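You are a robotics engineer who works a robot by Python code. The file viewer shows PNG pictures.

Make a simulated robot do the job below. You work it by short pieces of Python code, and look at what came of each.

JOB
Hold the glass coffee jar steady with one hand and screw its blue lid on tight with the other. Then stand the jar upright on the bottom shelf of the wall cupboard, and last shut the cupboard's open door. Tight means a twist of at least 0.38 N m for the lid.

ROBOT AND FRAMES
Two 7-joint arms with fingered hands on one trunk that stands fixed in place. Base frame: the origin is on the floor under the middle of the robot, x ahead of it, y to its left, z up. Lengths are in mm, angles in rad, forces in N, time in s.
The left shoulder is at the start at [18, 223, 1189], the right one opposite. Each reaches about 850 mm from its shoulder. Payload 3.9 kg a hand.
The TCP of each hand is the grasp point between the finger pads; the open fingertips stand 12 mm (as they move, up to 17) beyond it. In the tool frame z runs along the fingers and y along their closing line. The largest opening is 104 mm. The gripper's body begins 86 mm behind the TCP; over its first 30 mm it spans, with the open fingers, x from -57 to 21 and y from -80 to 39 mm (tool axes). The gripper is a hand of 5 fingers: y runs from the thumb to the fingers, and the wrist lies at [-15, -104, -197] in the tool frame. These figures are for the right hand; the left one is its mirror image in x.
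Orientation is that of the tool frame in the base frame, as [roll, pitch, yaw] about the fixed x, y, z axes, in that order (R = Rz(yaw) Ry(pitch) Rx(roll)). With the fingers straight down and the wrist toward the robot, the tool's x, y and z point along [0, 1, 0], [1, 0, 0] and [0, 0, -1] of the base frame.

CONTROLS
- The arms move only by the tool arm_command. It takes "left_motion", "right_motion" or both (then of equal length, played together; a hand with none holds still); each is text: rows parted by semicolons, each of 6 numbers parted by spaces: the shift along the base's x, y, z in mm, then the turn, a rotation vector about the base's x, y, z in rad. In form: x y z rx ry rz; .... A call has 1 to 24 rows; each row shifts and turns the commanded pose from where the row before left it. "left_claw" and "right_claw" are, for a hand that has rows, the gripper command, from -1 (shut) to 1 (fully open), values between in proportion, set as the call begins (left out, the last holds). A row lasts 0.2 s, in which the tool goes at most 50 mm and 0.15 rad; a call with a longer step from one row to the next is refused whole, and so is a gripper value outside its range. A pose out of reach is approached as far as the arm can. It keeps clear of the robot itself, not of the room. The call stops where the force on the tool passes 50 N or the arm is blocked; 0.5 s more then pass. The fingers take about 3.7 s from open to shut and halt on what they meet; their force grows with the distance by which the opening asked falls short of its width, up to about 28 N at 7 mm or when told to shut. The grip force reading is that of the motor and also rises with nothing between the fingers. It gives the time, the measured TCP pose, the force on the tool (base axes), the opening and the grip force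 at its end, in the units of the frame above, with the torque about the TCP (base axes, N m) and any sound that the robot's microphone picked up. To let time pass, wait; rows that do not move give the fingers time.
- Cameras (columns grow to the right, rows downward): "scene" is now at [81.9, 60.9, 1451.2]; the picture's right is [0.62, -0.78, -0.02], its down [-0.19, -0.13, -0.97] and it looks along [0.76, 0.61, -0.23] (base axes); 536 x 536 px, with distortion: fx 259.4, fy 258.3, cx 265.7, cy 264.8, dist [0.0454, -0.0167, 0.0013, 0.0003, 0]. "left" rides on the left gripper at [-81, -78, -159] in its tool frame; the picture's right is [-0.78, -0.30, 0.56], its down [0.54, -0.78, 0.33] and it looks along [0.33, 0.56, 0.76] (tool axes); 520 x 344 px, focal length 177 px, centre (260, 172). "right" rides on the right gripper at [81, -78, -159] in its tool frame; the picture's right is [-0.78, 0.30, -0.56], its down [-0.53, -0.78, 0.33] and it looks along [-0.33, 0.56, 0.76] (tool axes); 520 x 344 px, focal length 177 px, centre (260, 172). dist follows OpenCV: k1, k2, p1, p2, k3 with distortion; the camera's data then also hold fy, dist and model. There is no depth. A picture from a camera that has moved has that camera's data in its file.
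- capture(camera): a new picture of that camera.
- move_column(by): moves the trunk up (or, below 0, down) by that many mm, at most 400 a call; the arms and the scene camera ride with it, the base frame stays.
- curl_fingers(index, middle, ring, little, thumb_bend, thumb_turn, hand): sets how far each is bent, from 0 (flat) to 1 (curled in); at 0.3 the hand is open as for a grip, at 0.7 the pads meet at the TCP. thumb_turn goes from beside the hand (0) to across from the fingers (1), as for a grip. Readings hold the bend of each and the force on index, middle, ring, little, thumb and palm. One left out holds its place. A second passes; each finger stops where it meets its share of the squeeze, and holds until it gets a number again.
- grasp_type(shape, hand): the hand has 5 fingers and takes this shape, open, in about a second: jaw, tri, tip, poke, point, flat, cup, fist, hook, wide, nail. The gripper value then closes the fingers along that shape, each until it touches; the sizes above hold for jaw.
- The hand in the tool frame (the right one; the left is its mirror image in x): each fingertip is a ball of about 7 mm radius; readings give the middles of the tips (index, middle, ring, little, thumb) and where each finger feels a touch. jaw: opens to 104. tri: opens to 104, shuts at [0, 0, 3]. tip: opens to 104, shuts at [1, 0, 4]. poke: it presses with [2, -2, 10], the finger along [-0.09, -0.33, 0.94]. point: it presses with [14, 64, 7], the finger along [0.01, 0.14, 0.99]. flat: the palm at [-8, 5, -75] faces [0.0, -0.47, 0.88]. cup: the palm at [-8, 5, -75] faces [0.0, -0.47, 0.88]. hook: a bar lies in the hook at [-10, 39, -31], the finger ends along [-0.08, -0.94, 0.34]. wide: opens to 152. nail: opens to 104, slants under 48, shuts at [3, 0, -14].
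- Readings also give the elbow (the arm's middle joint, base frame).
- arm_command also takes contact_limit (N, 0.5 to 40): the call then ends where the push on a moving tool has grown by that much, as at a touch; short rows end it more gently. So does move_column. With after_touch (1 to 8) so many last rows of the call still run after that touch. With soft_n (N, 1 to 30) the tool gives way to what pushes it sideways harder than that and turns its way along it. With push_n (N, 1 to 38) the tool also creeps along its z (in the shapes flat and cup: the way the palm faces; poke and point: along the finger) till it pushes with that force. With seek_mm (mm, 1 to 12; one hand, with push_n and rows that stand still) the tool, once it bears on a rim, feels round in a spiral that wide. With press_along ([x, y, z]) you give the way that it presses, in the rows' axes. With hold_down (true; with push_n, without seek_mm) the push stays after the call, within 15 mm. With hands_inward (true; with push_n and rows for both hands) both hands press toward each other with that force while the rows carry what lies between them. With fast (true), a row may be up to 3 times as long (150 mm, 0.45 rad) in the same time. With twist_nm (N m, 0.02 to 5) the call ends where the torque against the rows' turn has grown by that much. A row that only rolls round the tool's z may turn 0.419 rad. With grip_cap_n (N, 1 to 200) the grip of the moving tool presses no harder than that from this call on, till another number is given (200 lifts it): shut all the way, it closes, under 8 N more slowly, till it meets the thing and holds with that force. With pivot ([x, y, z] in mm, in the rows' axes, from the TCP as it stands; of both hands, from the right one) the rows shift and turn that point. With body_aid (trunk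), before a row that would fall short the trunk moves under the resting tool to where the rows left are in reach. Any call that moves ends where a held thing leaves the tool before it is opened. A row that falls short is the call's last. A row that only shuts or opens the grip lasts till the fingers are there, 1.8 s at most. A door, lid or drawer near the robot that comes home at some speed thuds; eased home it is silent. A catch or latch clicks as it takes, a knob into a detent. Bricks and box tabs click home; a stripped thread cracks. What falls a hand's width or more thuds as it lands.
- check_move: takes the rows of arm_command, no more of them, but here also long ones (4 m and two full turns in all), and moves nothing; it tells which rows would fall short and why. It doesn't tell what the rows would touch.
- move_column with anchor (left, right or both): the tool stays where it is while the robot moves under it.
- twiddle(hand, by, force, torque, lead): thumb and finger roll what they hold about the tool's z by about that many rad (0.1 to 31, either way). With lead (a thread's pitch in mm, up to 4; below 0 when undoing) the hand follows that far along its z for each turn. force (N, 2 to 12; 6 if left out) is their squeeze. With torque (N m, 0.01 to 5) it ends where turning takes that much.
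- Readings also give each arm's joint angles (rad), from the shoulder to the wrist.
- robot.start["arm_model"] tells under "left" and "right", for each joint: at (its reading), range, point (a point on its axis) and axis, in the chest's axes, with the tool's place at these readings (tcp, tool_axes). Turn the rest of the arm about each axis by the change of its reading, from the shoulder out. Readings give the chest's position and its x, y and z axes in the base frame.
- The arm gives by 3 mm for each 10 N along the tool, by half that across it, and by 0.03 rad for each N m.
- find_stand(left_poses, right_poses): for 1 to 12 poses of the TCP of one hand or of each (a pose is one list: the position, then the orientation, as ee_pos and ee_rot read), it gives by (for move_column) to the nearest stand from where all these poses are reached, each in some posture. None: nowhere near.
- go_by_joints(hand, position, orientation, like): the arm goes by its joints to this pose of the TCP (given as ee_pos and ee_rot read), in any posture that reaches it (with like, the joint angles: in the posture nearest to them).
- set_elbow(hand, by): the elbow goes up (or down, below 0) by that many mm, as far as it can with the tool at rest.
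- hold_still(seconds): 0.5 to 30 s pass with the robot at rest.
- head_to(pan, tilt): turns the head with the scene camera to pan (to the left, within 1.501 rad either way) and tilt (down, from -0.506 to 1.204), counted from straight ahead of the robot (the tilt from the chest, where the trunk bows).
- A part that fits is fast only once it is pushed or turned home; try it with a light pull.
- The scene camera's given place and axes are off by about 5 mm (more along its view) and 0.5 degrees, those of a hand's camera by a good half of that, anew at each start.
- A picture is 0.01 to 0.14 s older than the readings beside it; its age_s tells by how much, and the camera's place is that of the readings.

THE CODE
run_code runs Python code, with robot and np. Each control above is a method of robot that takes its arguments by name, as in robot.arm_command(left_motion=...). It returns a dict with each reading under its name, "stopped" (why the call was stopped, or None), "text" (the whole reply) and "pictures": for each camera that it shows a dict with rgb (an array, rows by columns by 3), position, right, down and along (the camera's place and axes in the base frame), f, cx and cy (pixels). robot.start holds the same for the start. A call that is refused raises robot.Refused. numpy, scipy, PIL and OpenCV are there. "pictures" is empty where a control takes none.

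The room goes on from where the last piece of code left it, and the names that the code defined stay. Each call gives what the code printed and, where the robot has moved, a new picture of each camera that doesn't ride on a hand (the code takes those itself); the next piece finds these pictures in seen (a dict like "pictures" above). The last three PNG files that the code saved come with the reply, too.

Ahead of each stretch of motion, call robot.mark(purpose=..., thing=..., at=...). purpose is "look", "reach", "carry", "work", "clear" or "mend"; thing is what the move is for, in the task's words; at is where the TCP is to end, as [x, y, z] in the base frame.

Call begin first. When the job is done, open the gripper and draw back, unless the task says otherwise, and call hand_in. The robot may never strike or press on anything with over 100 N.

Request:
begin()

```text
The code runs in /workdir/runs/start0.
time: 0.0
left_ee_pos: [368.8, 223.8, 1386.9]
left_ee_rot: [-3.142, 0.001, 1.572]
left_contact_force: [-0.2, 0.6, -0.3]
left_moment: [-0.02, 0.02, -0.02]
left_width: 103.4
left_gripper_force: 0.1
left_shape: jaw
left_bend: [0.3, 0.3, 0.3, 0.3, 0.3, 0.97]
left_finger forces: [0.0, 0.0, 0.0, 0.1, 0.0, 0.0]
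left_fingertips: [[-5.8, 58.8, 3.7], [11.5, 59.2, 3.8], [28.6, 60.0, 0.2], [43.3, 57.1, -19.4], [-0.4, -59.6, 2.0]]
left_joint angles: [2.525, 0.794, -1.442, 1.607, 1.789, -1.887, 0.862]
left_elbow: [164.0, 443.6, 1384.9]
right_ee_pos: [358.2, -135.9, 1385.8]
right_ee_rot: [-3.141, 0.0, 1.57]
right_contact_force: [-0.5, 0.0, 0.0]
right_moment: [-0.01, -0.03, -0.03]
right_width: 103.9
right_gripper_force: 0.0
right_shape: jaw
right_bend: [0.3, 0.3, 0.3, 0.3, 0.3, 0.97]
right_finger forces: [0.0, 0.0, 0.0, 0.0, 0.1, 0.0]
right_fingertips: [[5.8, 57.9, 2.7], [-11.0, 58.8, 4.3], [-27.7, 58.7, -0.2], [-43.1, 57.0, -18.4], [0.2, -59.2, 2.5]]
right_joint angles: [2.56, 0.609, -1.466, 1.613, -1.293, 1.838, -2.086]
right_elbow: [174.6, -397.2, 1419.7]
trunk travel left (down, up): [-304.0, 87.0]
chest position: [-20.7, 1.6, 1189.1]
chest axes: [[0.9996, 0.0, -0.0294], [0.0, 1.0, -0.0004], [0.0294, 0.0004, 0.9996]]
head pan, tilt: [0.674, 0.211]
at 0 s; pictures: scene
```

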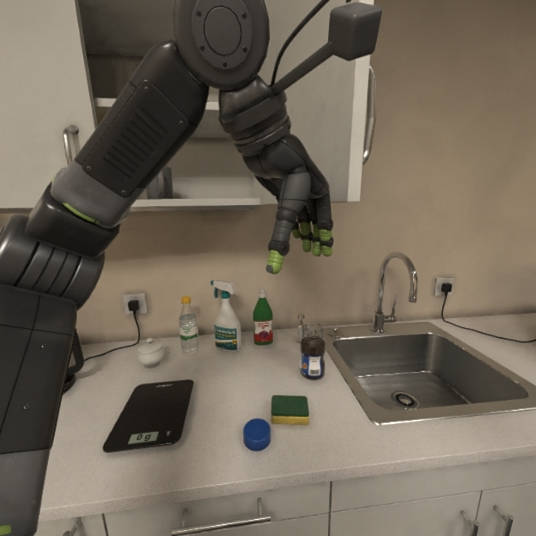

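```python
import json, cv2
from PIL import Image
s=robot.start
for k,v in s.items():
    if k not in('pictures','text'): print(k, v)
def save(p,name,scale=2):
    im=Image.fromarray(p['rgb']); im=im.resize((int(im.width*scale),int(im.height*scale)),Image.LANCZOS); im.save(name)
P={}
for c in ['scene','left','right']:
    r=robot.capture(camera=c)
    p=r['pictures'][c]; P[c]=p
    print(c,{k:v for k,v in p.items() if k!='rgb'})
    save(p,c+'0.png')
```

```text
stopped None
time 0.0
left_ee_pos [368.8, 223.8, 1386.9]
left_ee_rot [-3.142, 0.001, 1.572]
left_contact_force [-0.2, 0.6, -0.3]
left_moment [-0.02, 0.02, -0.02]
left_width 103.4
left_gripper_force 0.1
left_shape jaw
left_bend [0.3, 0.3, 0.3, 0.3, 0.3, 0.97]
left_finger forces [0.0, 0.0, 0.0, 0.1, 0.0, 0.0]
left_fingertips [[-5.8, 58.8, 3.7], [11.5, 59.2, 3.8], [28.6, 60.0, 0.2], [43.3, 57.1, -19.4], [-0.4, -59.6, 2.0]]
left_joint angles [2.525, 0.794, -1.442, 1.607, 1.789, -1.887, 0.862]
left_elbow [164.0, 443.6, 1384.9]
right_ee_pos [358.2, -135.9, 1385.8]
right_ee_rot [-3.141, 0.0, 1.57]
right_contact_force [-0.5, 0.0, 0.0]
right_moment [-0.01, -0.03, -0.03]
right_width 103.9
right_gripper_force 0.0
right_shape jaw
right_bend [0.3, 0.3, 0.3, 0.3, 0.3, 0.97]
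right_finger forces [0.0, 0.0, 0.0, 0.0, 0.1, 0.0]
right_fingertips [[5.8, 57.9, 2.7], [-11.0, 58.8, 4.3], [-27.7, 58.7, -0.2], [-43.1, 57.0, -18.4], [0.2, -59.2, 2.5]]
right_joint angles [2.56, 0.609, -1.466, 1.613, -1.293, 1.838, -2.086]
right_elbow [174.6, -397.2, 1419.7]
trunk travel left (down, up) [-304.0, 87.0]
chest position [-20.7, 1.6, 1189.1]
chest axes [[0.9996, 0.0, -0.0294], [0.0, 1.0, -0.0004], [0.0294, 0.0004, 0.9996]]
head pan, tilt [0.674, 0.211]
arm_model {'left': {'at': [2.52497, 0.79482, -1.44199, 1.60815, 1.78844, -1.8867, 0.86307], 'range': [[-1.15192, 2.96706], [-0.40143, 2.56563], [-2.56563, 2.56563], [0.03491, 2.51327], [-2.86234, 2.86234], [-2.00713, 2.00713], [-3.00197, 3.00197]], 'point': [[39.7, 153.0, 0.7], [39.7, 222.6, 0.7], [79.5, 292.7, 56.9], [178.5, 442.4, 201.1], [214.7, 386.3, 273.9], [274.2, 238.1, 403.4], [308.6, 238.1, 360.5]], 'axis': [[0.0, -1.0, -0.0004], [-0.816, -0.0003, 0.5781], [-0.4049, -0.7135, -0.5719], [0.8622, -0.0898, -0.4985], [-0.289, 0.7211, -0.6297], [-0.5923, -0.6514, -0.4741], [-0.6251, 0.0003, 0.7805]], 'slides': [False, False, False, False, False, False, False], 'tcp': [384.4, 222.9, 209.3], 'tool_axes': [[-0.0011, 1.0, -0.0013], [0.9996, 0.0012, 0.0295], [0.0295, -0.0013, -0.9996]]}, 'right': {'at': [2.5597, 0.60947, -1.46573, 1.61321, -1.29329, 1.83766, -2.08549], 'range': [[-1.15192, 2.96706], [-0.40143, 2.56563], [-2.56563, 2.56563], [0.03491, 2.51327], [-2.86234, 2.86234], [-2.00713, 2.00713], [-3.00197, 3.00197]], 'point': [[39.7, -154.0, 0.5], [39.7, -223.5, 0.5], [84.0, -279.8, 67.8], [191.8, -394.9, 235.5], [220.9, -324.5, 298.5], [263.2, -152.0, 402.1], [297.7, -151.9, 359.2]], 'axis': [[0.0, -1.0, -0.0004], [0.8355, 0.0002, -0.5494], [0.4505, -0.5728, 0.6848], [-0.8639, -0.0863, 0.4962], [0.2058, 0.8388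, 0.5041], [-0.6788, 0.4934, -0.5439], [0.6257, 0.001, -0.78]], 'slides': [False, False, False, False, False, False, False], 'tcp': [373.6, -136.7, 208.2], 'tool_axes': [[0.0004, 1.0, 0.0016], [0.9995, -0.0004, 0.0303], [0.0303, 0.0016, -0.9995]]}}
scene {'position': array([  81.9,   60.9, 1451.2]), 'right': array([ 0.6233, -0.7818, -0.018 ]), 'down': array([-0.1932, -0.1316, -0.9723]), 'along': array([ 0.7578,  0.6095, -0.2331]), 'f': 259.4, 'cx': 265.7, 'cy': 264.8, 'fy': 258.3, 'dist': array([ 0.0454, -0.0167,  0.0013,  0.0003,  0.    ]), 'model': 'radial', 'age_s': 0.052}
left {'position': array([ 292.6,  142.3, 1546. ]), 'right': array([-0.2952, -0.7785, -0.5538]), 'down': array([-0.7781,  0.5323, -0.3335]), 'along': array([ 0.5545,  0.3324, -0.7629]), 'f': 177.3, 'cx': 260.0, 'cy': 172.0, 'age_s': 0.03}
right {'position': array([ 280.1,  -54.3, 1546.4]), 'right': array([ 0.2935, -0.7784,  0.555 ]), 'down': array([-0.7779, -0.5319, -0.3345]), 'along': array([ 0.5556, -0.3336, -0.7617]), 'f': 177.3, 'cx': 260.0, 'cy': 172.0, 'age_s': 0.027}
at 0 s; pictures: scene0.png, left0.png, right0.png
```

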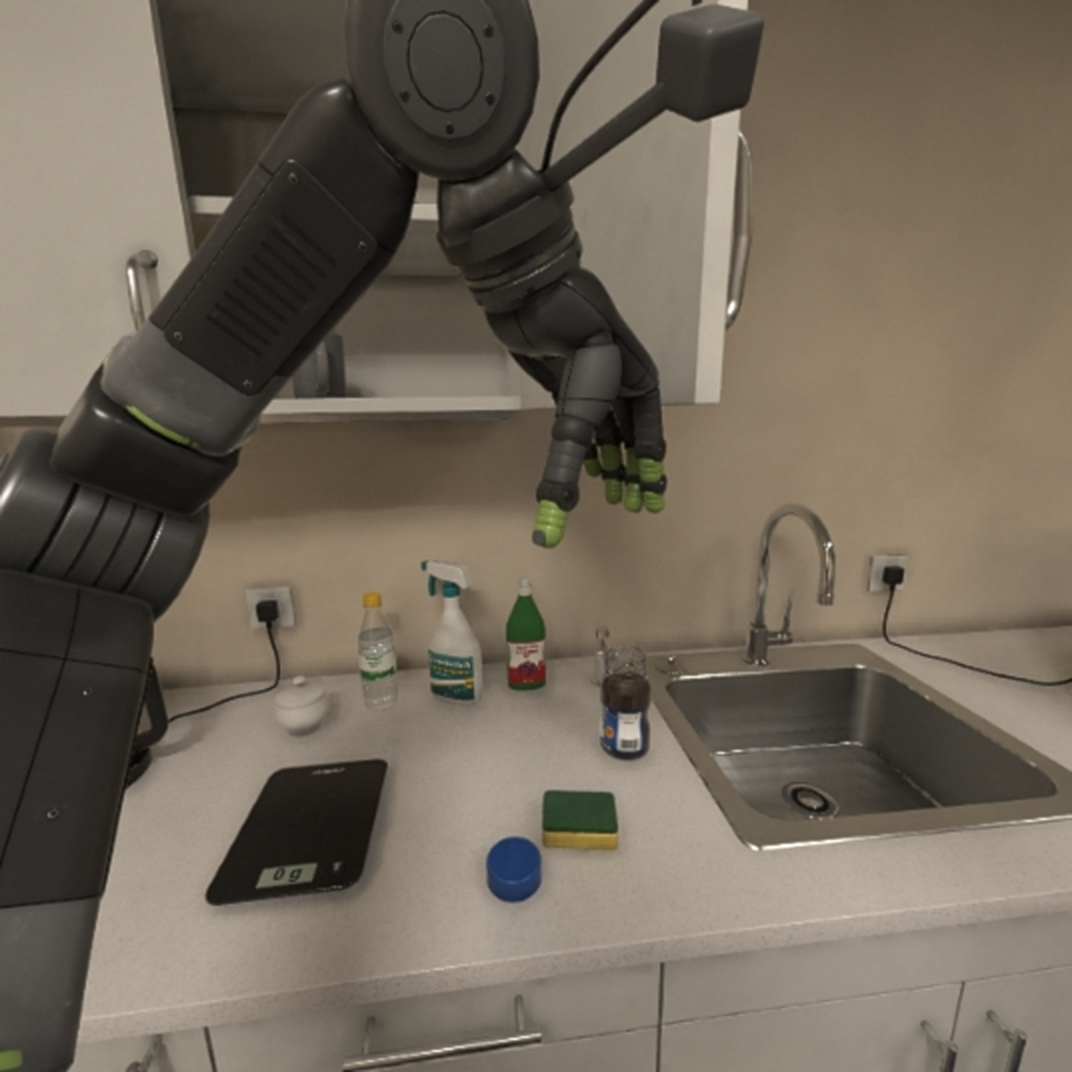

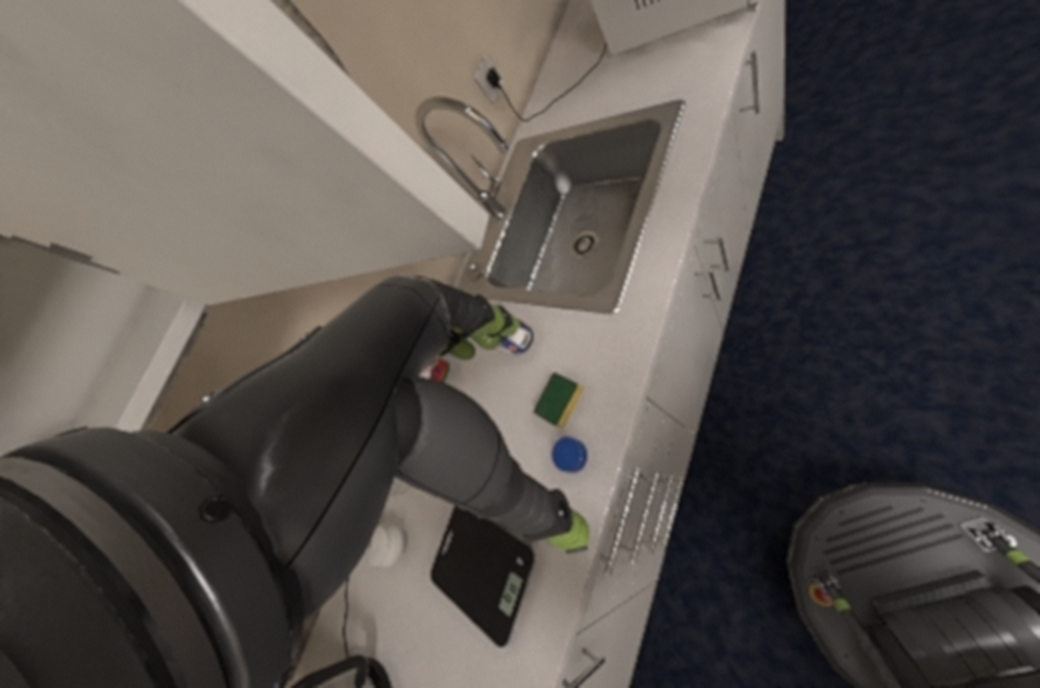

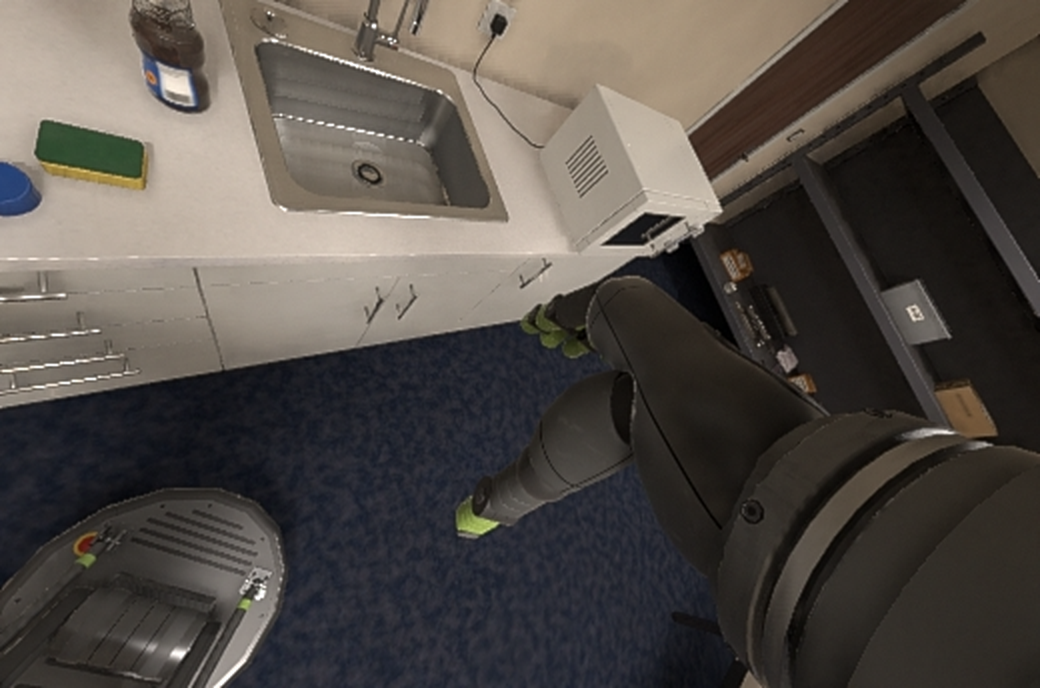

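```python
from scipy.spatial.transform import Rotation as Rot
from scipy.optimize import least_squares
def K(p): return np.array([[p['f'],0,p['cx']],[0,p.get('fy',p['f']),p['cy']],[0,0,1.]])
def D(p): return np.array(p.get('dist',np.zeros(5)),float)
def Rc(p):
    M=np.array([p['right'],p['down'],p['along']],float); u,_,vt=np.linalg.svd(M); return u@vt
def ray(p,u,v):
    x=cv2.undistortPoints(np.array([[[u,v]]],float),K(p),D(p))[0,0]
    d=Rc(p).T@np.array([x[0],x[1],1]); return np.array(p['position'],float),d/np.linalg.norm(d)
def proj(p,X):
    X=np.atleast_2d(np.array(X,float)); Xc=(X-np.array(p['position']))@Rc(p).T
    return cv2.projectPoints(Xc,np.zeros(3),np.zeros(3),K(p),D(p))[0][:,0]
def onz(p,u,v,z):
    o,d=ray(p,u,v); return o+d*(z-o[2])/d[2]
def onplane(p,u,v,p0,n):
    o,d=ray(p,u,v); return o+d*np.dot(np.array(p0)-o,n)/np.dot(d,n)
def tri(*obs):
    A=np.zeros((3,3));b=np.zeros(3);rs=[]
    for p,u,v in obs:
        o,d=ray(p,u,v);M=np.eye(3)-np.outer(d,d);A+=M;b+=M@o;rs.append((o,M))
    X=np.linalg.solve(A,b); return X.round(1),[round(float(np.linalg.norm(M@(X-o))),1) for o,M in rs]
from PIL import ImageDraw
def crop(p,box,name,scale=6,grid=10,pts=None,gamma=1.0):
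    x0,y0,x1,y1=box
    a=p['rgb']
    if gamma!=1.0: a=(255*(a/255.)**gamma).astype(np.uint8)
    im=Image.fromarray(a).crop(box).resize(((x1-x0)*scale,(y1-y0)*scale),Image.BICUBIC)
    d=ImageDraw.Draw(im)
    for x in range((x0+grid-1)//grid*grid,x1,grid):
        X=(x-x0+.5)*scale; d.line([X,0,X,8],fill=(255,255,0)); d.text((X+2,8),str(x),fill=(255,255,0))
        for y in range((y0+grid-1)//grid*grid,y1,grid):
            Y=(y-y0+.5)*scale; d.point([(X,Y),(X+1,Y),(X,Y+1),(X+1,Y+1)],fill=(255,0,255))
    for y in range((y0+grid-1)//grid*grid,y1,grid):
        Y=(y-y0+.5)*scale; d.line([0,Y,8,Y],fill=(255,255,0)); d.text((10,Y-4),str(y),fill=(255,255,0))
    if pts is not None:
        for u,v in pts:
            X=(u-x0+.5)*scale;Y=(v-y0+.5)*scale; d.ellipse([X-1,Y-1,X+1,Y+1],fill=(255,0,0))
    im.save(name)
crop(P['scene'],(230,310,400,460),'a.png',6)
crop(P['left'],(220,130,330,250),'b.png',8)
crop(P['right'],(0,0,160,120),'c.png',7)
```

```text
at 0 s; pictures: a.png, b.png, c.png
```

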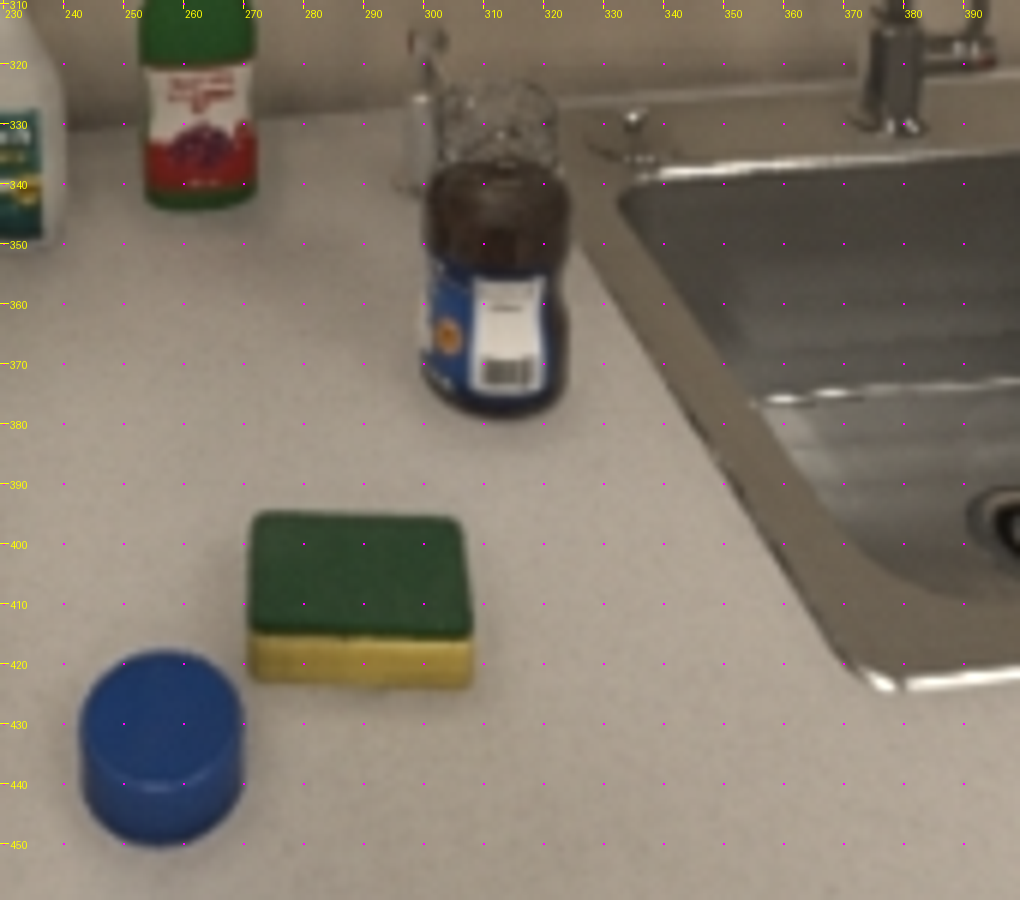

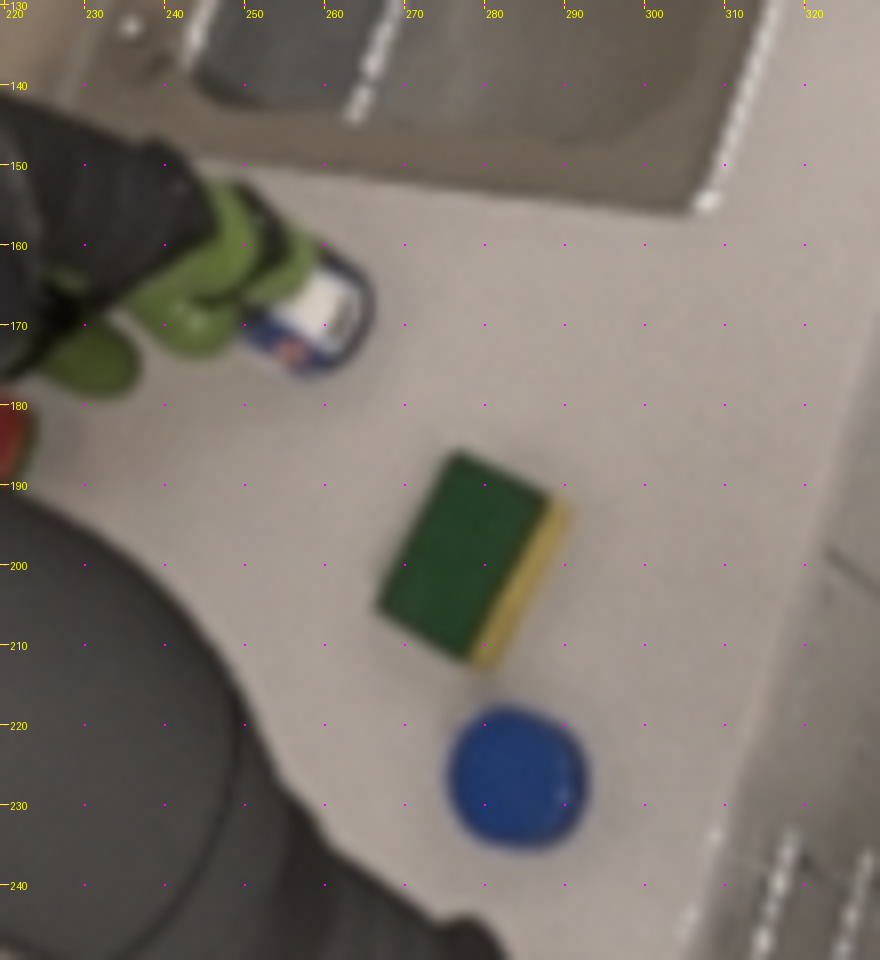

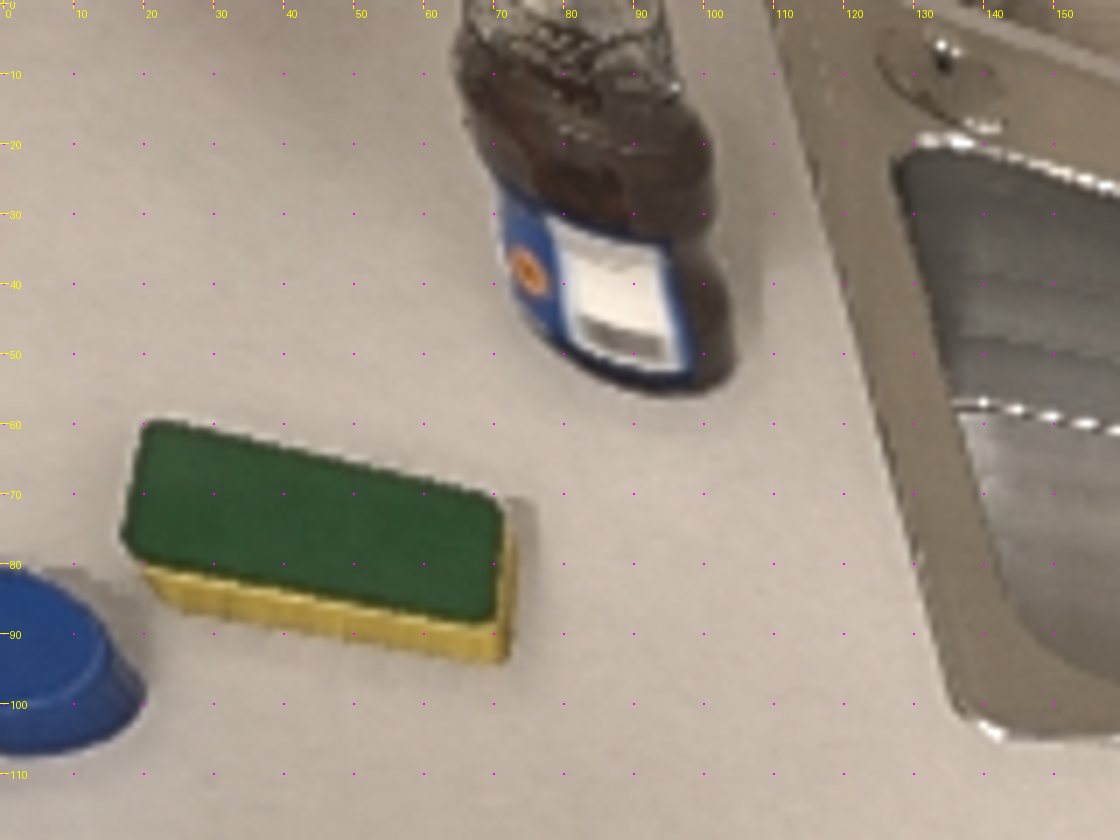

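```python
S,L,R=P['scene'],P['left'],P['right']
print('sponge back-left top',tri((S,271.5,394.5),(L,266,205),(R,20,59.5)))
print('sponge back-right top',tri((S,306,395.5),(L,276.5,185.3),(R,71.5,70.5)))
print('sponge front-right top',tri((S,308.3,415.6),(L,288.5,191.5),(R,70.5,88.7)))
print('sponge front-left top',tri((S,270.5,415),(L,277.7,212.6),(R,16.5,79)))
print('sponge front-right bot',tri((S,308,424),(L,291.3,193),(R,72,94.3)))
print('sink corner',tri((S,376.5,423.5),(L,307.7,154.7),(R,141,104)))
print('plug top',tri((S,335,328.7),(L,235.7,132.7),(R,134,6.3)))
print('orange',tri((S,304,365.5),(L,255.7,173.3),(R,75,38.3)))
print('barcode',tri((S,314,371.3),(L,262.3,168.7),(R,88.3,48)))
print('lid top',tri((S,256.5,429.2),(L,283,226.5)))
print('drain',tri((S,405,399.5),(L,292,121.5),(R,184,86.5)))
crop(P['scene'],(0,0,400,230),'a.png',3,20)
crop(P['left'],(0,0,280,240),'b.png',4,20)
```

```text
sponge back-left top (array([590.4, 451.1, 917.8]), [5.2, 6.5, 5.4])
sponge back-right top (array([645.7, 372.3, 918.7]), [4.4, 5.8, 6.8])
sponge front-right top (array([596.5, 338. , 909.7]), [4.2, 5.3, 6.7])
sponge front-left top (array([539.4, 417.1, 909.7]), [5.2, 6.4, 7.1])
sponge front-right bot (array([594.6, 337.1, 886.6]), [4.7, 5.6, 6.9])
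sink corner (array([708. , 200.2, 883.9]), [3.9, 4.4, 5.2])
plug top (array([1088.1,  481.9,  908.4]), [5.0, 6.2, 4.5])
orange (array([750.3, 440.2, 927.6]), [4.2, 5.3, 5.0])
barcode (array([754.5, 405. , 920.3]), [5.4, 6.6, 5.5])
lid top (array([478.9, 413.9, 910.2]), [3.8, 3.8])
drain (array([1064.3,  191. ,  723.7]), [6.0, 5.8, 6.9])
at 0 s; pictures: a.png, b.png
```

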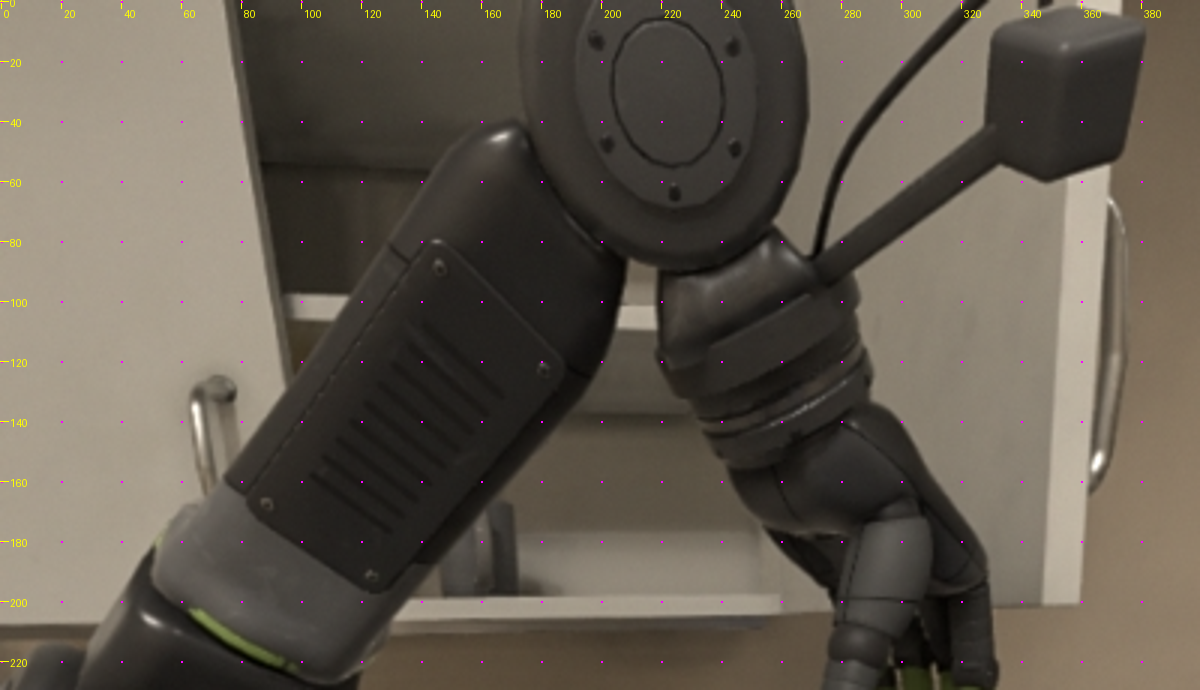

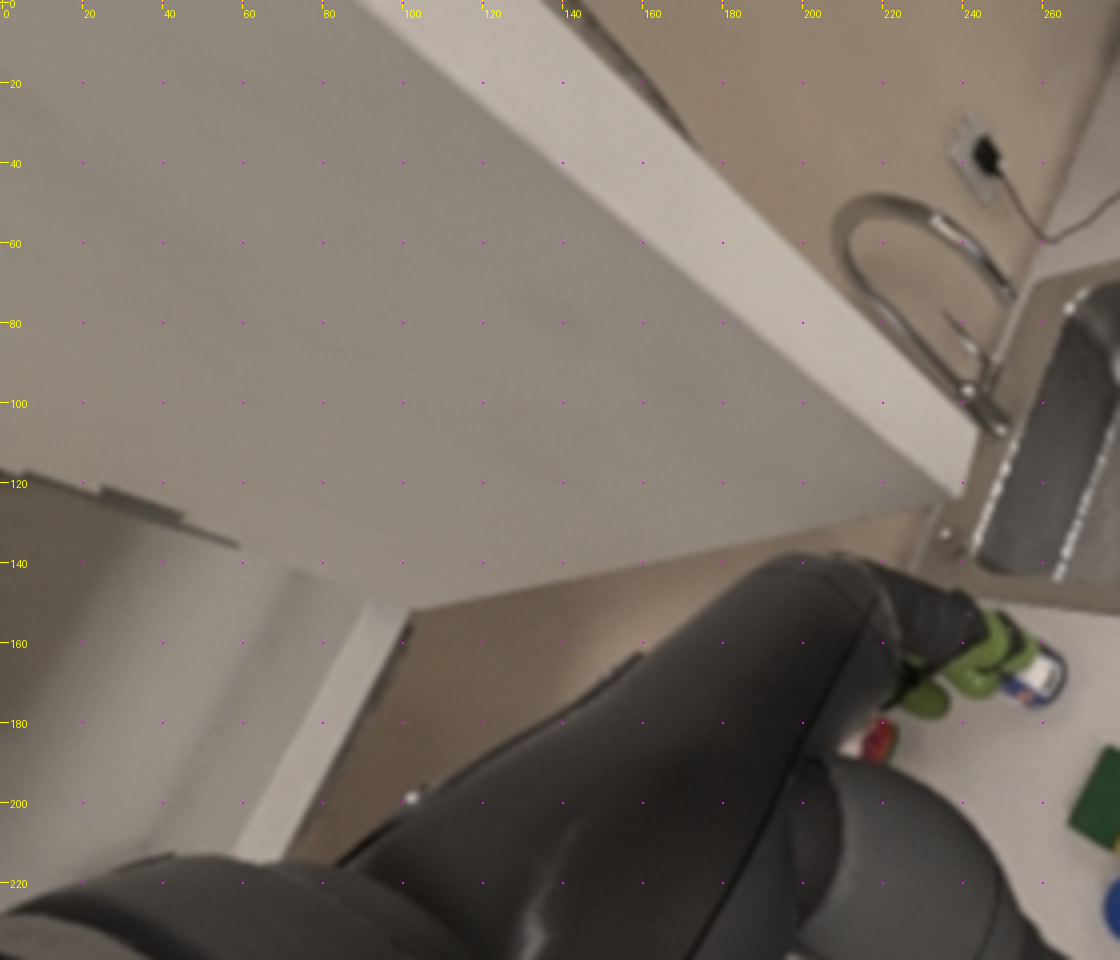

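```python
print('door inner bottom',tri((S,347,201.3),(L,239.5,123.5)))
print('door outer bottom',tri((S,359.5,200.5),(L,244,106.5)))
print('shelf top right',tri((S,259.5,197.5),(L,91,148.5)))
print('shelf bot right',tri((S,259.5,204.5),(L,102,152)))
for uv in [(60,509),(260,481),(330,471),(500,449)]: print('edge',onz(S,*uv,885).round())
for uv in [(100,344),(280,328),(480,316)]: print('wall',onz(S,*uv,885).round())
print('jar',onz(S,312,371,885))
for uv in [(104,449),(178,441),(194,381),(136,384)]: print('scale',onz(S,*uv,895).round())
for n,uv in dict(green=(263,341),spray=(227,346),water=(190,351),sugar=(151,360),soap=(300,340)).items(): print(n,onz(S,*uv,885).round())
print(robot.start['text'][:200])
print([m for m in dir(robot) if not m.startswith('_')])
```

```text
door inner bottom (array([ 415.7,  189.4, 1451.2]), [4.3, 4.3])
door outer bottom (array([ 428.7,  178.6, 1452.1]), [4.0, 4.0])
shelf top right (array([ 688.2,  566.3, 1466.1]), [0.9, 0.9])
shelf bot right (array([ 687.4,  565.5, 1445.7]), [1.6, 1.6])
edge [134. 618. 885.]
edge [406. 347. 885.]
edge [514. 242. 885.]
edge [803. -41. 885.]
wall [ 422. 1229.  885.]
wall [977. 703. 885.]
wall [1.674e+03 1.000e+00 8.850e+02]
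jar [788.98450573 435.11462445 885.        ]
scale [235. 677. 895.]
scale [350. 557. 895.]
scale [505. 705. 895.]
scale [387. 843. 895.]
green [841. 693. 885.]
spray [723. 786. 885.]
water [611. 878. 885.]
sugar [489. 945. 885.]
soap [940. 574. 885.]
time: 0.0
left_ee_pos: [368.8, 223.8, 1386.9]
left_ee_rot: [-3.142, 0.001, 1.572]
left_contact_force: [-0.2, 0.6, -0.3]
left_moment: [-0.02, 0.02, -0.02]
left_width: 103.4
left_gripper_force: 0.1
left
['Refused', 'start']
at 0 s; pictures: none, as the robot has not moved
```

```python
def rpy(M): return Rot.from_matrix(M).as_euler('xyz').tolist()
def Rdown(az):  # fingers down, tool y at azimuth az
    y=np.array([np.cos(az),np.sin(az),0]);z=np.array([0,0,-1.]);return np.column_stack([np.cross(y,z),y,z])
def RsideL(az,pitch=0):  # left hand, thumb up, tool z at azimuth az, pitched down
    z=np.array([np.cos(az)*np.cos(pitch),np.sin(az)*np.cos(pitch),-np.sin(pitch)]);y=np.array([-np.sin(az),np.cos(az),0]);return np.column_stack([np.cross(y,z),y,z])
def fs(**k):
    try:
        r=robot.find_stand(**k); return r['text']
    except Exception as e: return 'ERR '+str(e)
for az in [0,0.5,0.94,1.4]:
    print('lid R',az,fs(right_poses=[[479,414,905]+rpy(Rdown(az))]))
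for az in [-0.5,0,0.6,1.2,1.7]:
    print('screw R',az,fs(right_poses=[[615,230,1040]+rpy(Rdown(az))]))
print('screw in place R',fs(right_poses=[[789,435,1040]+rpy(Rdown(0.7))]))
for az in [-0.6,-0.3,0,0.3]:
    print('jar L',az,fs(left_poses=[[800,435,970]+rpy(RsideL(az))]))
for az in [-0.2,0.15,0.5,0.8]:
    print('shelf L',az,fs(left_poses=[[620,730,1550]+rpy(RsideL(az))]))
```

```text
lid R 0 by: None
lid R 0.5 by: None
lid R 0.94 by: None
lid R 1.4 by: None
screw R -0.5 by: None
screw R 0 by: None
screw R 0.6 by: None
screw R 1.2 by: None
screw R 1.7 by: None
screw in place R by: None
solution.py:74: UserWarning: Gimbal lock detected. Setting third angle to zero since it is not possible to uniquely determine all angles.
jar L -0.6 by: -300.0
jar L -0.3 by: -300.0
jar L 0 by: -300.0
jar L 0.3 by: -300.0
shelf L -0.2 by: None
shelf L 0.15 by: None
shelf L 0.5 by: None
shelf L 0.8 by: None
at 0 s; pictures: scene
```

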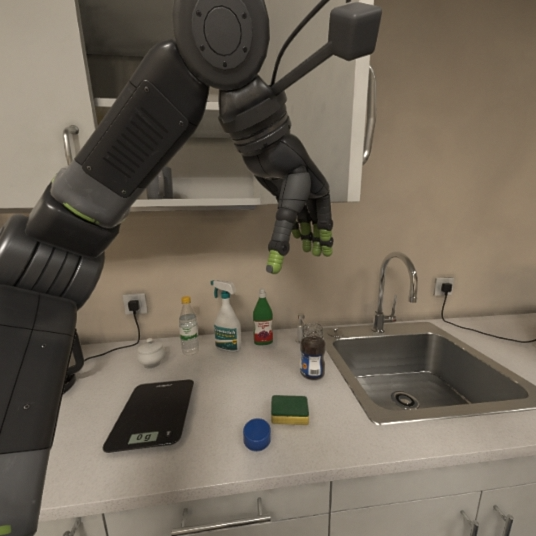

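```python
import warnings,time; warnings.filterwarnings('ignore')
AM=robot.start['arm_model']
def rodr(a,t):
    a=a/np.linalg.norm(a);Kx=np.array([[0,-a[2],a[1]],[a[2],0,-a[0]],[-a[1],a[0],0]]);return np.eye(3)+np.sin(t)*Kx+(1-np.cos(t))*Kx@Kx
AMn={h:{k:np.array(v,float) for k,v in AM[h].items()} for h in AM}
def fk(h,q,full=False):
    m=AMn[h];Rr=np.eye(3);t=np.zeros(3);pts=[];axs=[]
    for i in range(7):
        p=m['point'][i];a=m['axis'][i]
        pts.append(Rr@p+t);axs.append(Rr@a)
        Ri=rodr(a,q[i]-m['at'][i]); t=Rr@(p-Ri@p)+t; Rr=Rr@Ri
    pos=Rr@m['tcp']+t; M=Rr@m['tool_axes'].T
    return (pos,M,np.array(pts),np.array(axs)) if full else (pos,M)
for h in ['left','right']:
    pos,M,pts,axs=fk(h,np.array([0,0,0,0.0,0,0,0]),True)
    print(h,pos.round(),M.round(2),pts.round(),axs.round(2),sep='\n')
    print('wrist in tool',(M.T@(pts[5]-pos)).round(1), 'j7 axis in tool',(M.T@axs[6]).round(3))
t0=time.time()
r=robot.check_move(left_motion="250 500 160 0 0 0");print(r['text'],time.time()-t0)
r=robot.check_move(left_motion="110 190 -480 0 0 0");print(r['text'],time.time()-t0)
r=robot.check_move(right_motion="120 550 -480 0 0 0");print(r['text'],time.time()-t0)
```

```text
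left
[   5.  208. -850.]
[[ 0.   0.8 -0.6]
 [ 1.   0.   0. ]
 [ 0.  -0.6 -0.8]]
[[  40.  153.    1.]
 [  40.  223.    1.]
 [  40.  223.  -98.]
 [  60.  223. -327.]
 [  40.  223. -424.]
 [  40.  223. -629.]
 [  40.  223. -684.]]
[[ 0. -1. -0.]
 [ 1. -0.  0.]
 [-0. -0.  1.]
 [ 0. -1. -0.]
 [-0. -0.  1.]
 [-0. -1. -0.]
 [-0. -0.  1.]]
wrist in tool [  15.  -104.4 -197.3] j7 axis in tool [-0.    -0.602 -0.799]
right
[   4. -208. -850.]
[[ 0.   0.8 -0.6]
 [ 1.   0.   0. ]
 [ 0.  -0.6 -0.8]]
[[  40. -154.    0.]
 [  40. -223.    0.]
 [  40. -223.  -98.]
 [  60. -223. -327.]
 [  40. -223. -424.]
 [  40. -223. -630.]
 [  40. -223. -685.]]
[[ 0. -1. -0.]
 [-1. -0. -0.]
 [ 0.  0. -1.]
 [-0. -1. -0.]
 [ 0.  0. -1.]
 [-0. -1. -0.]
 [ 0.  0. -1.]]
wrist in tool [ -15.  -104.4 -197.3] j7 axis in tool [0.    0.602 0.799]
left hand would fall short: row 1 (row 1: the arm is stretched; short by 328.0 mm and 0.0 rad; no clear posture reaches the last pose from here; with body_aid the robot looks for a place from which the rows are in reach)
left fingertips at the last pose, as now bent (base frame): [[677.0, 718.0, 1544.0], [678.0, 735.0, 1543.0], [679.0, 752.0, 1547.0], [676.0, 767.0, 1566.0], [560.0, 723.0, 1545.0]] 0.3872816562652588
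every row is in reach
left fingertips at the last pose, as now bent (base frame): [[537.0, 408.0, 904.0], [538.0, 425.0, 903.0], [539.0, 442.0, 907.0], [536.0, 457.0, 926.0], [420.0, 413.0, 905.0]] 0.5041086673736572
right hand would fall short: row 1 (row 1: joint 2 at its end (1 is at the shoulder); short by 232.0 mm and 0.0 rad; no clear posture reaches the last pose from here; with body_aid the robot looks for a place from which the rows are in reach)
right fingertips at the last pose, as now bent (base frame): [[536.0, 420.0, 904.0], [537.0, 403.0, 903.0], [537.0, 386.0, 907.0], [535.0, 371.0, 926.0], [419.0, 414.0, 905.0]] 0.9512650966644287
at 0 s; pictures: scene
```

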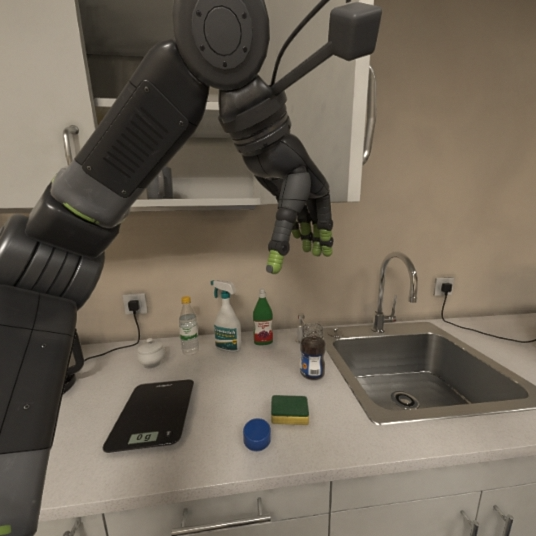

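```python
WL=np.array([15,-104.4,-197.3]);WR=np.array([-15,-104.4,-197.3])
def by_of(**k):
    t=fs(**k); 
    v=t.split('by:')[1].split()[0]
    return None if v.startswith('None') else float(v)
def pose_wrist_dir(w,el):
    # left hand, j7 axis along elevation el in xz plane
    M=Rot.from_euler('y',-el).as_matrix()@RsideL(-0.646)
    return list(np.array(w)-M@WL)+rpy(M)
t0=time.time()
for el in [-1.1,-0.7,-0.35,0,0.35,0.7,1.2]:
    out=[]
    for r_ in [590,610,625,640,660,680,700,720,750,780,820,860,900]:
        w=np.array([18+r_*np.cos(el),223,1189+r_*np.sin(el)])
        b=by_of(left_poses=[pose_wrist_dir(w,el)]); out.append((r_,b))
        if b is None or time.time()-t0>100: break
    print(el,out,round(time.time()-t0))
    if time.time()-t0>100: break
```

```text
-1.1 [(590, -100.0), (610, -100.0), (625, -200.0), (640, -200.0), (660, -200.0), (680, -200.0), (700, -200.0), (720, -200.0), (750, -300.0), (780, -300.0), (820, -300.0), (860, -300.0), (900, -300.0)] 1
-0.7 [(590, -100.0), (610, -200.0), (625, -200.0), (640, -200.0), (660, -200.0), (680, -200.0), (700, -300.0), (720, -300.0), (750, -300.0), (780, -300.0), (820, -300.0), (860, -300.0), (900, -300.0)] 3
-0.35 [(590, -200.0), (610, -200.0), (625, -300.0), (640, -300.0), (660, -300.0), (680, -300.0), (700, -300.0), (720, -300.0), (750, -300.0), (780, None)] 3
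0 [(590, -200.0), (610, -200.0), (625, -200.0), (640, None)] 4
0.35 [(590, 0.0), (610, None)] 4
0.7 [(590, 0.0), (610, None)] 4
1.2 [(590, 0.0), (610, None)] 4
at 0 s; pictures: scene
```

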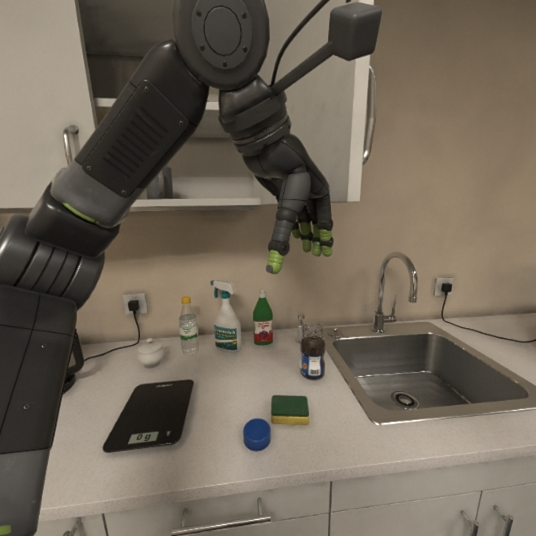

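```python
def bound(el,ok,lo,hi,c=(18,1189)):
    for _ in range(8):
        m=(lo+hi)/2; w=np.array([c[0]+m*np.cos(el),223,c[1]+m*np.sin(el)])
        b=by_of(left_poses=[pose_wrist_dir(w,el)])
        if b in ok: lo=m; last=b
        else: hi=m
    w=np.array([c[0]+lo*np.cos(el),223,c[1]+lo*np.sin(el)])
    return w[[0,2]],by_of(left_poses=[pose_wrist_dir(w,el)])
pts={}
for el in np.arange(-1.5,1.6,0.15):
    w,b=bound(el,(0,-100,-200,-300,100,87),500,1100); pts.setdefault(b,[]).append(w); print(round(el,2),w.round(),b)
for b,v in pts.items():
    if len(v)>=3:
        v=np.array(v);r=least_squares(lambda x:np.hypot(v[:,0]-x[0],v[:,1]-x[1])-x[2],[50,1100,600]);print(b,r.x.round(),r.fun.round())
```

```text
-1.5 [ 65. 520.] -200.0
-1.35 [231. 239.] -300.0
-1.2 [373. 275.] -300.0
-1.05 [501. 347.] -300.0
-0.9 [609. 445.] -300.0
-0.75 [687. 565.] -300.0
-0.6 [734. 699.] -300.0
-0.45 [749. 836.] -300.0
-0.3 [733. 968.] -300.0
-0.15 [ 691. 1087.] -300.0
-0.0 [ 647. 1189.] -200.0
0.15 [ 612. 1279.] -100.0
0.3 [ 590. 1366.] 0.0
0.45 [ 557. 1449.] 0.0
0.6 [ 512. 1527.] 0.0
0.75 [ 456. 1597.] 0.0
0.9 [ 390. 1658.] 0.0
1.05 [ 316. 1708.] 0.0
1.2 [ 235. 1747.] 0.0
1.35 [ 149. 1773.] 0.0
1.5 [  60. 1786.] 0.0
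-300.0 [153. 830. 596.] [-0.  1. -1.  0.  0. -0. -0.  0.  0.]
0.0 [  18. 1189.  598.] [ 0.  0.  0.  0.  0.  0. -0.  0.  0.]
at 0 s; pictures: scene
```

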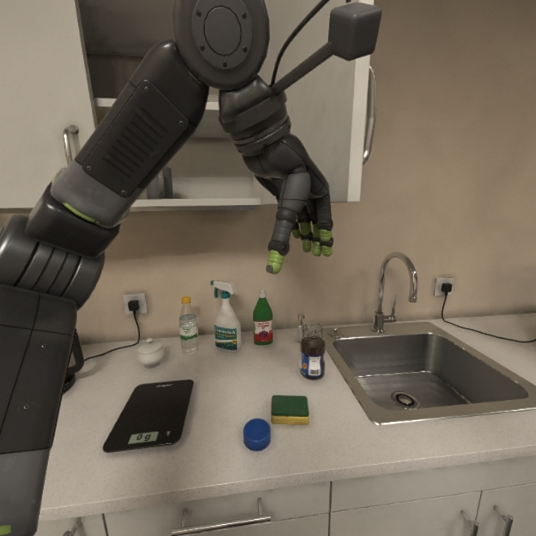

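```python
for ok in [(0,-100),(0,-100,-200)]:
    v=[]
    for el in np.arange(-1.2,0.11,0.16):
        w,b=bound(el,ok,500,1000); print(round(el,2),w.round(),b)
        if b==ok[-1]: v.append(w)
    if len(v)>=3:
        v=np.array(v);r=least_squares(lambda x:np.hypot(v[:,0]-x[0],v[:,1]-x[1])-x[2],[50,1100,600]);print(ok,r.x.round(),r.fun.round())
```

```text
-1.2 [242. 612.] -100.0
-1.04 [328. 660.] -100.0
-0.88 [405. 721.] -100.0
-0.72 [467. 795.] -100.0
-0.56 [513. 879.] -100.0
-0.4 [541. 968.] -100.0
-0.24 [ 555. 1058.] -100.0
-0.08 [ 551. 1146.] -100.0
0.08 [ 625. 1238.] -100.0
(0, -100) [-163. 1235.  756.] [-12.   1.  11.  13.   8.  -2. -16. -36.  33.]
-1.2 [288. 495.] -200.0
-1.04 [391. 554.] -200.0
-0.88 [477. 634.] -200.0
-0.72 [542. 729.] -200.0
-0.56 [584. 834.] -200.0
-0.4 [601. 943.] -200.0
-0.24 [ 595. 1048.] -200.0
-0.08 [ 666. 1137.] -200.0
0.08 [ 625. 1238.] -100.0
(0, -100, -200) [-109. 1110.  743.] [-12.   4.  12.  11.   3. -14. -37.  32.]
at 0 s; pictures: scene
```

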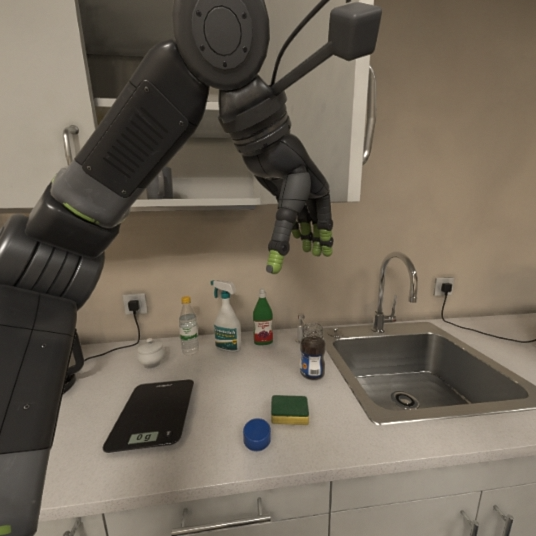

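```python
def avg(c,n=8):
    ps=[robot.capture(camera=c)['pictures'][c] for _ in range(n)]
    p=dict(ps[-1]); p['rgb']=np.mean([q['rgb'].astype(float) for q in ps],0).round().astype(np.uint8); return p
P0={c:avg(c,10) for c in ['scene','left','right']}
S,L,R=P0['scene'],P0['left'],P0['right']
def circ(c,r,z,n=40): 
    a=np.linspace(0,2*np.pi,n,endpoint=False);return np.c_[c[0]+r*np.cos(a),c[1]+r*np.sin(a),np.full(n,z)]
J=(783,431)
X=np.vstack([circ(J,38,890),circ(J,38,1000),circ(J,30,1040),circ((479,414),33,912),circ((479,414),34,885)])
crop(S,(285,310,340,390),'a.png',12)
crop(S,(230,310,340,460),'b.png',7,pts=proj(S,X))
crop(R,(0,0,120,120),'c.png',8,pts=proj(R,X))
```

```text
at 0 s; pictures: a.png, b.png, c.png
```

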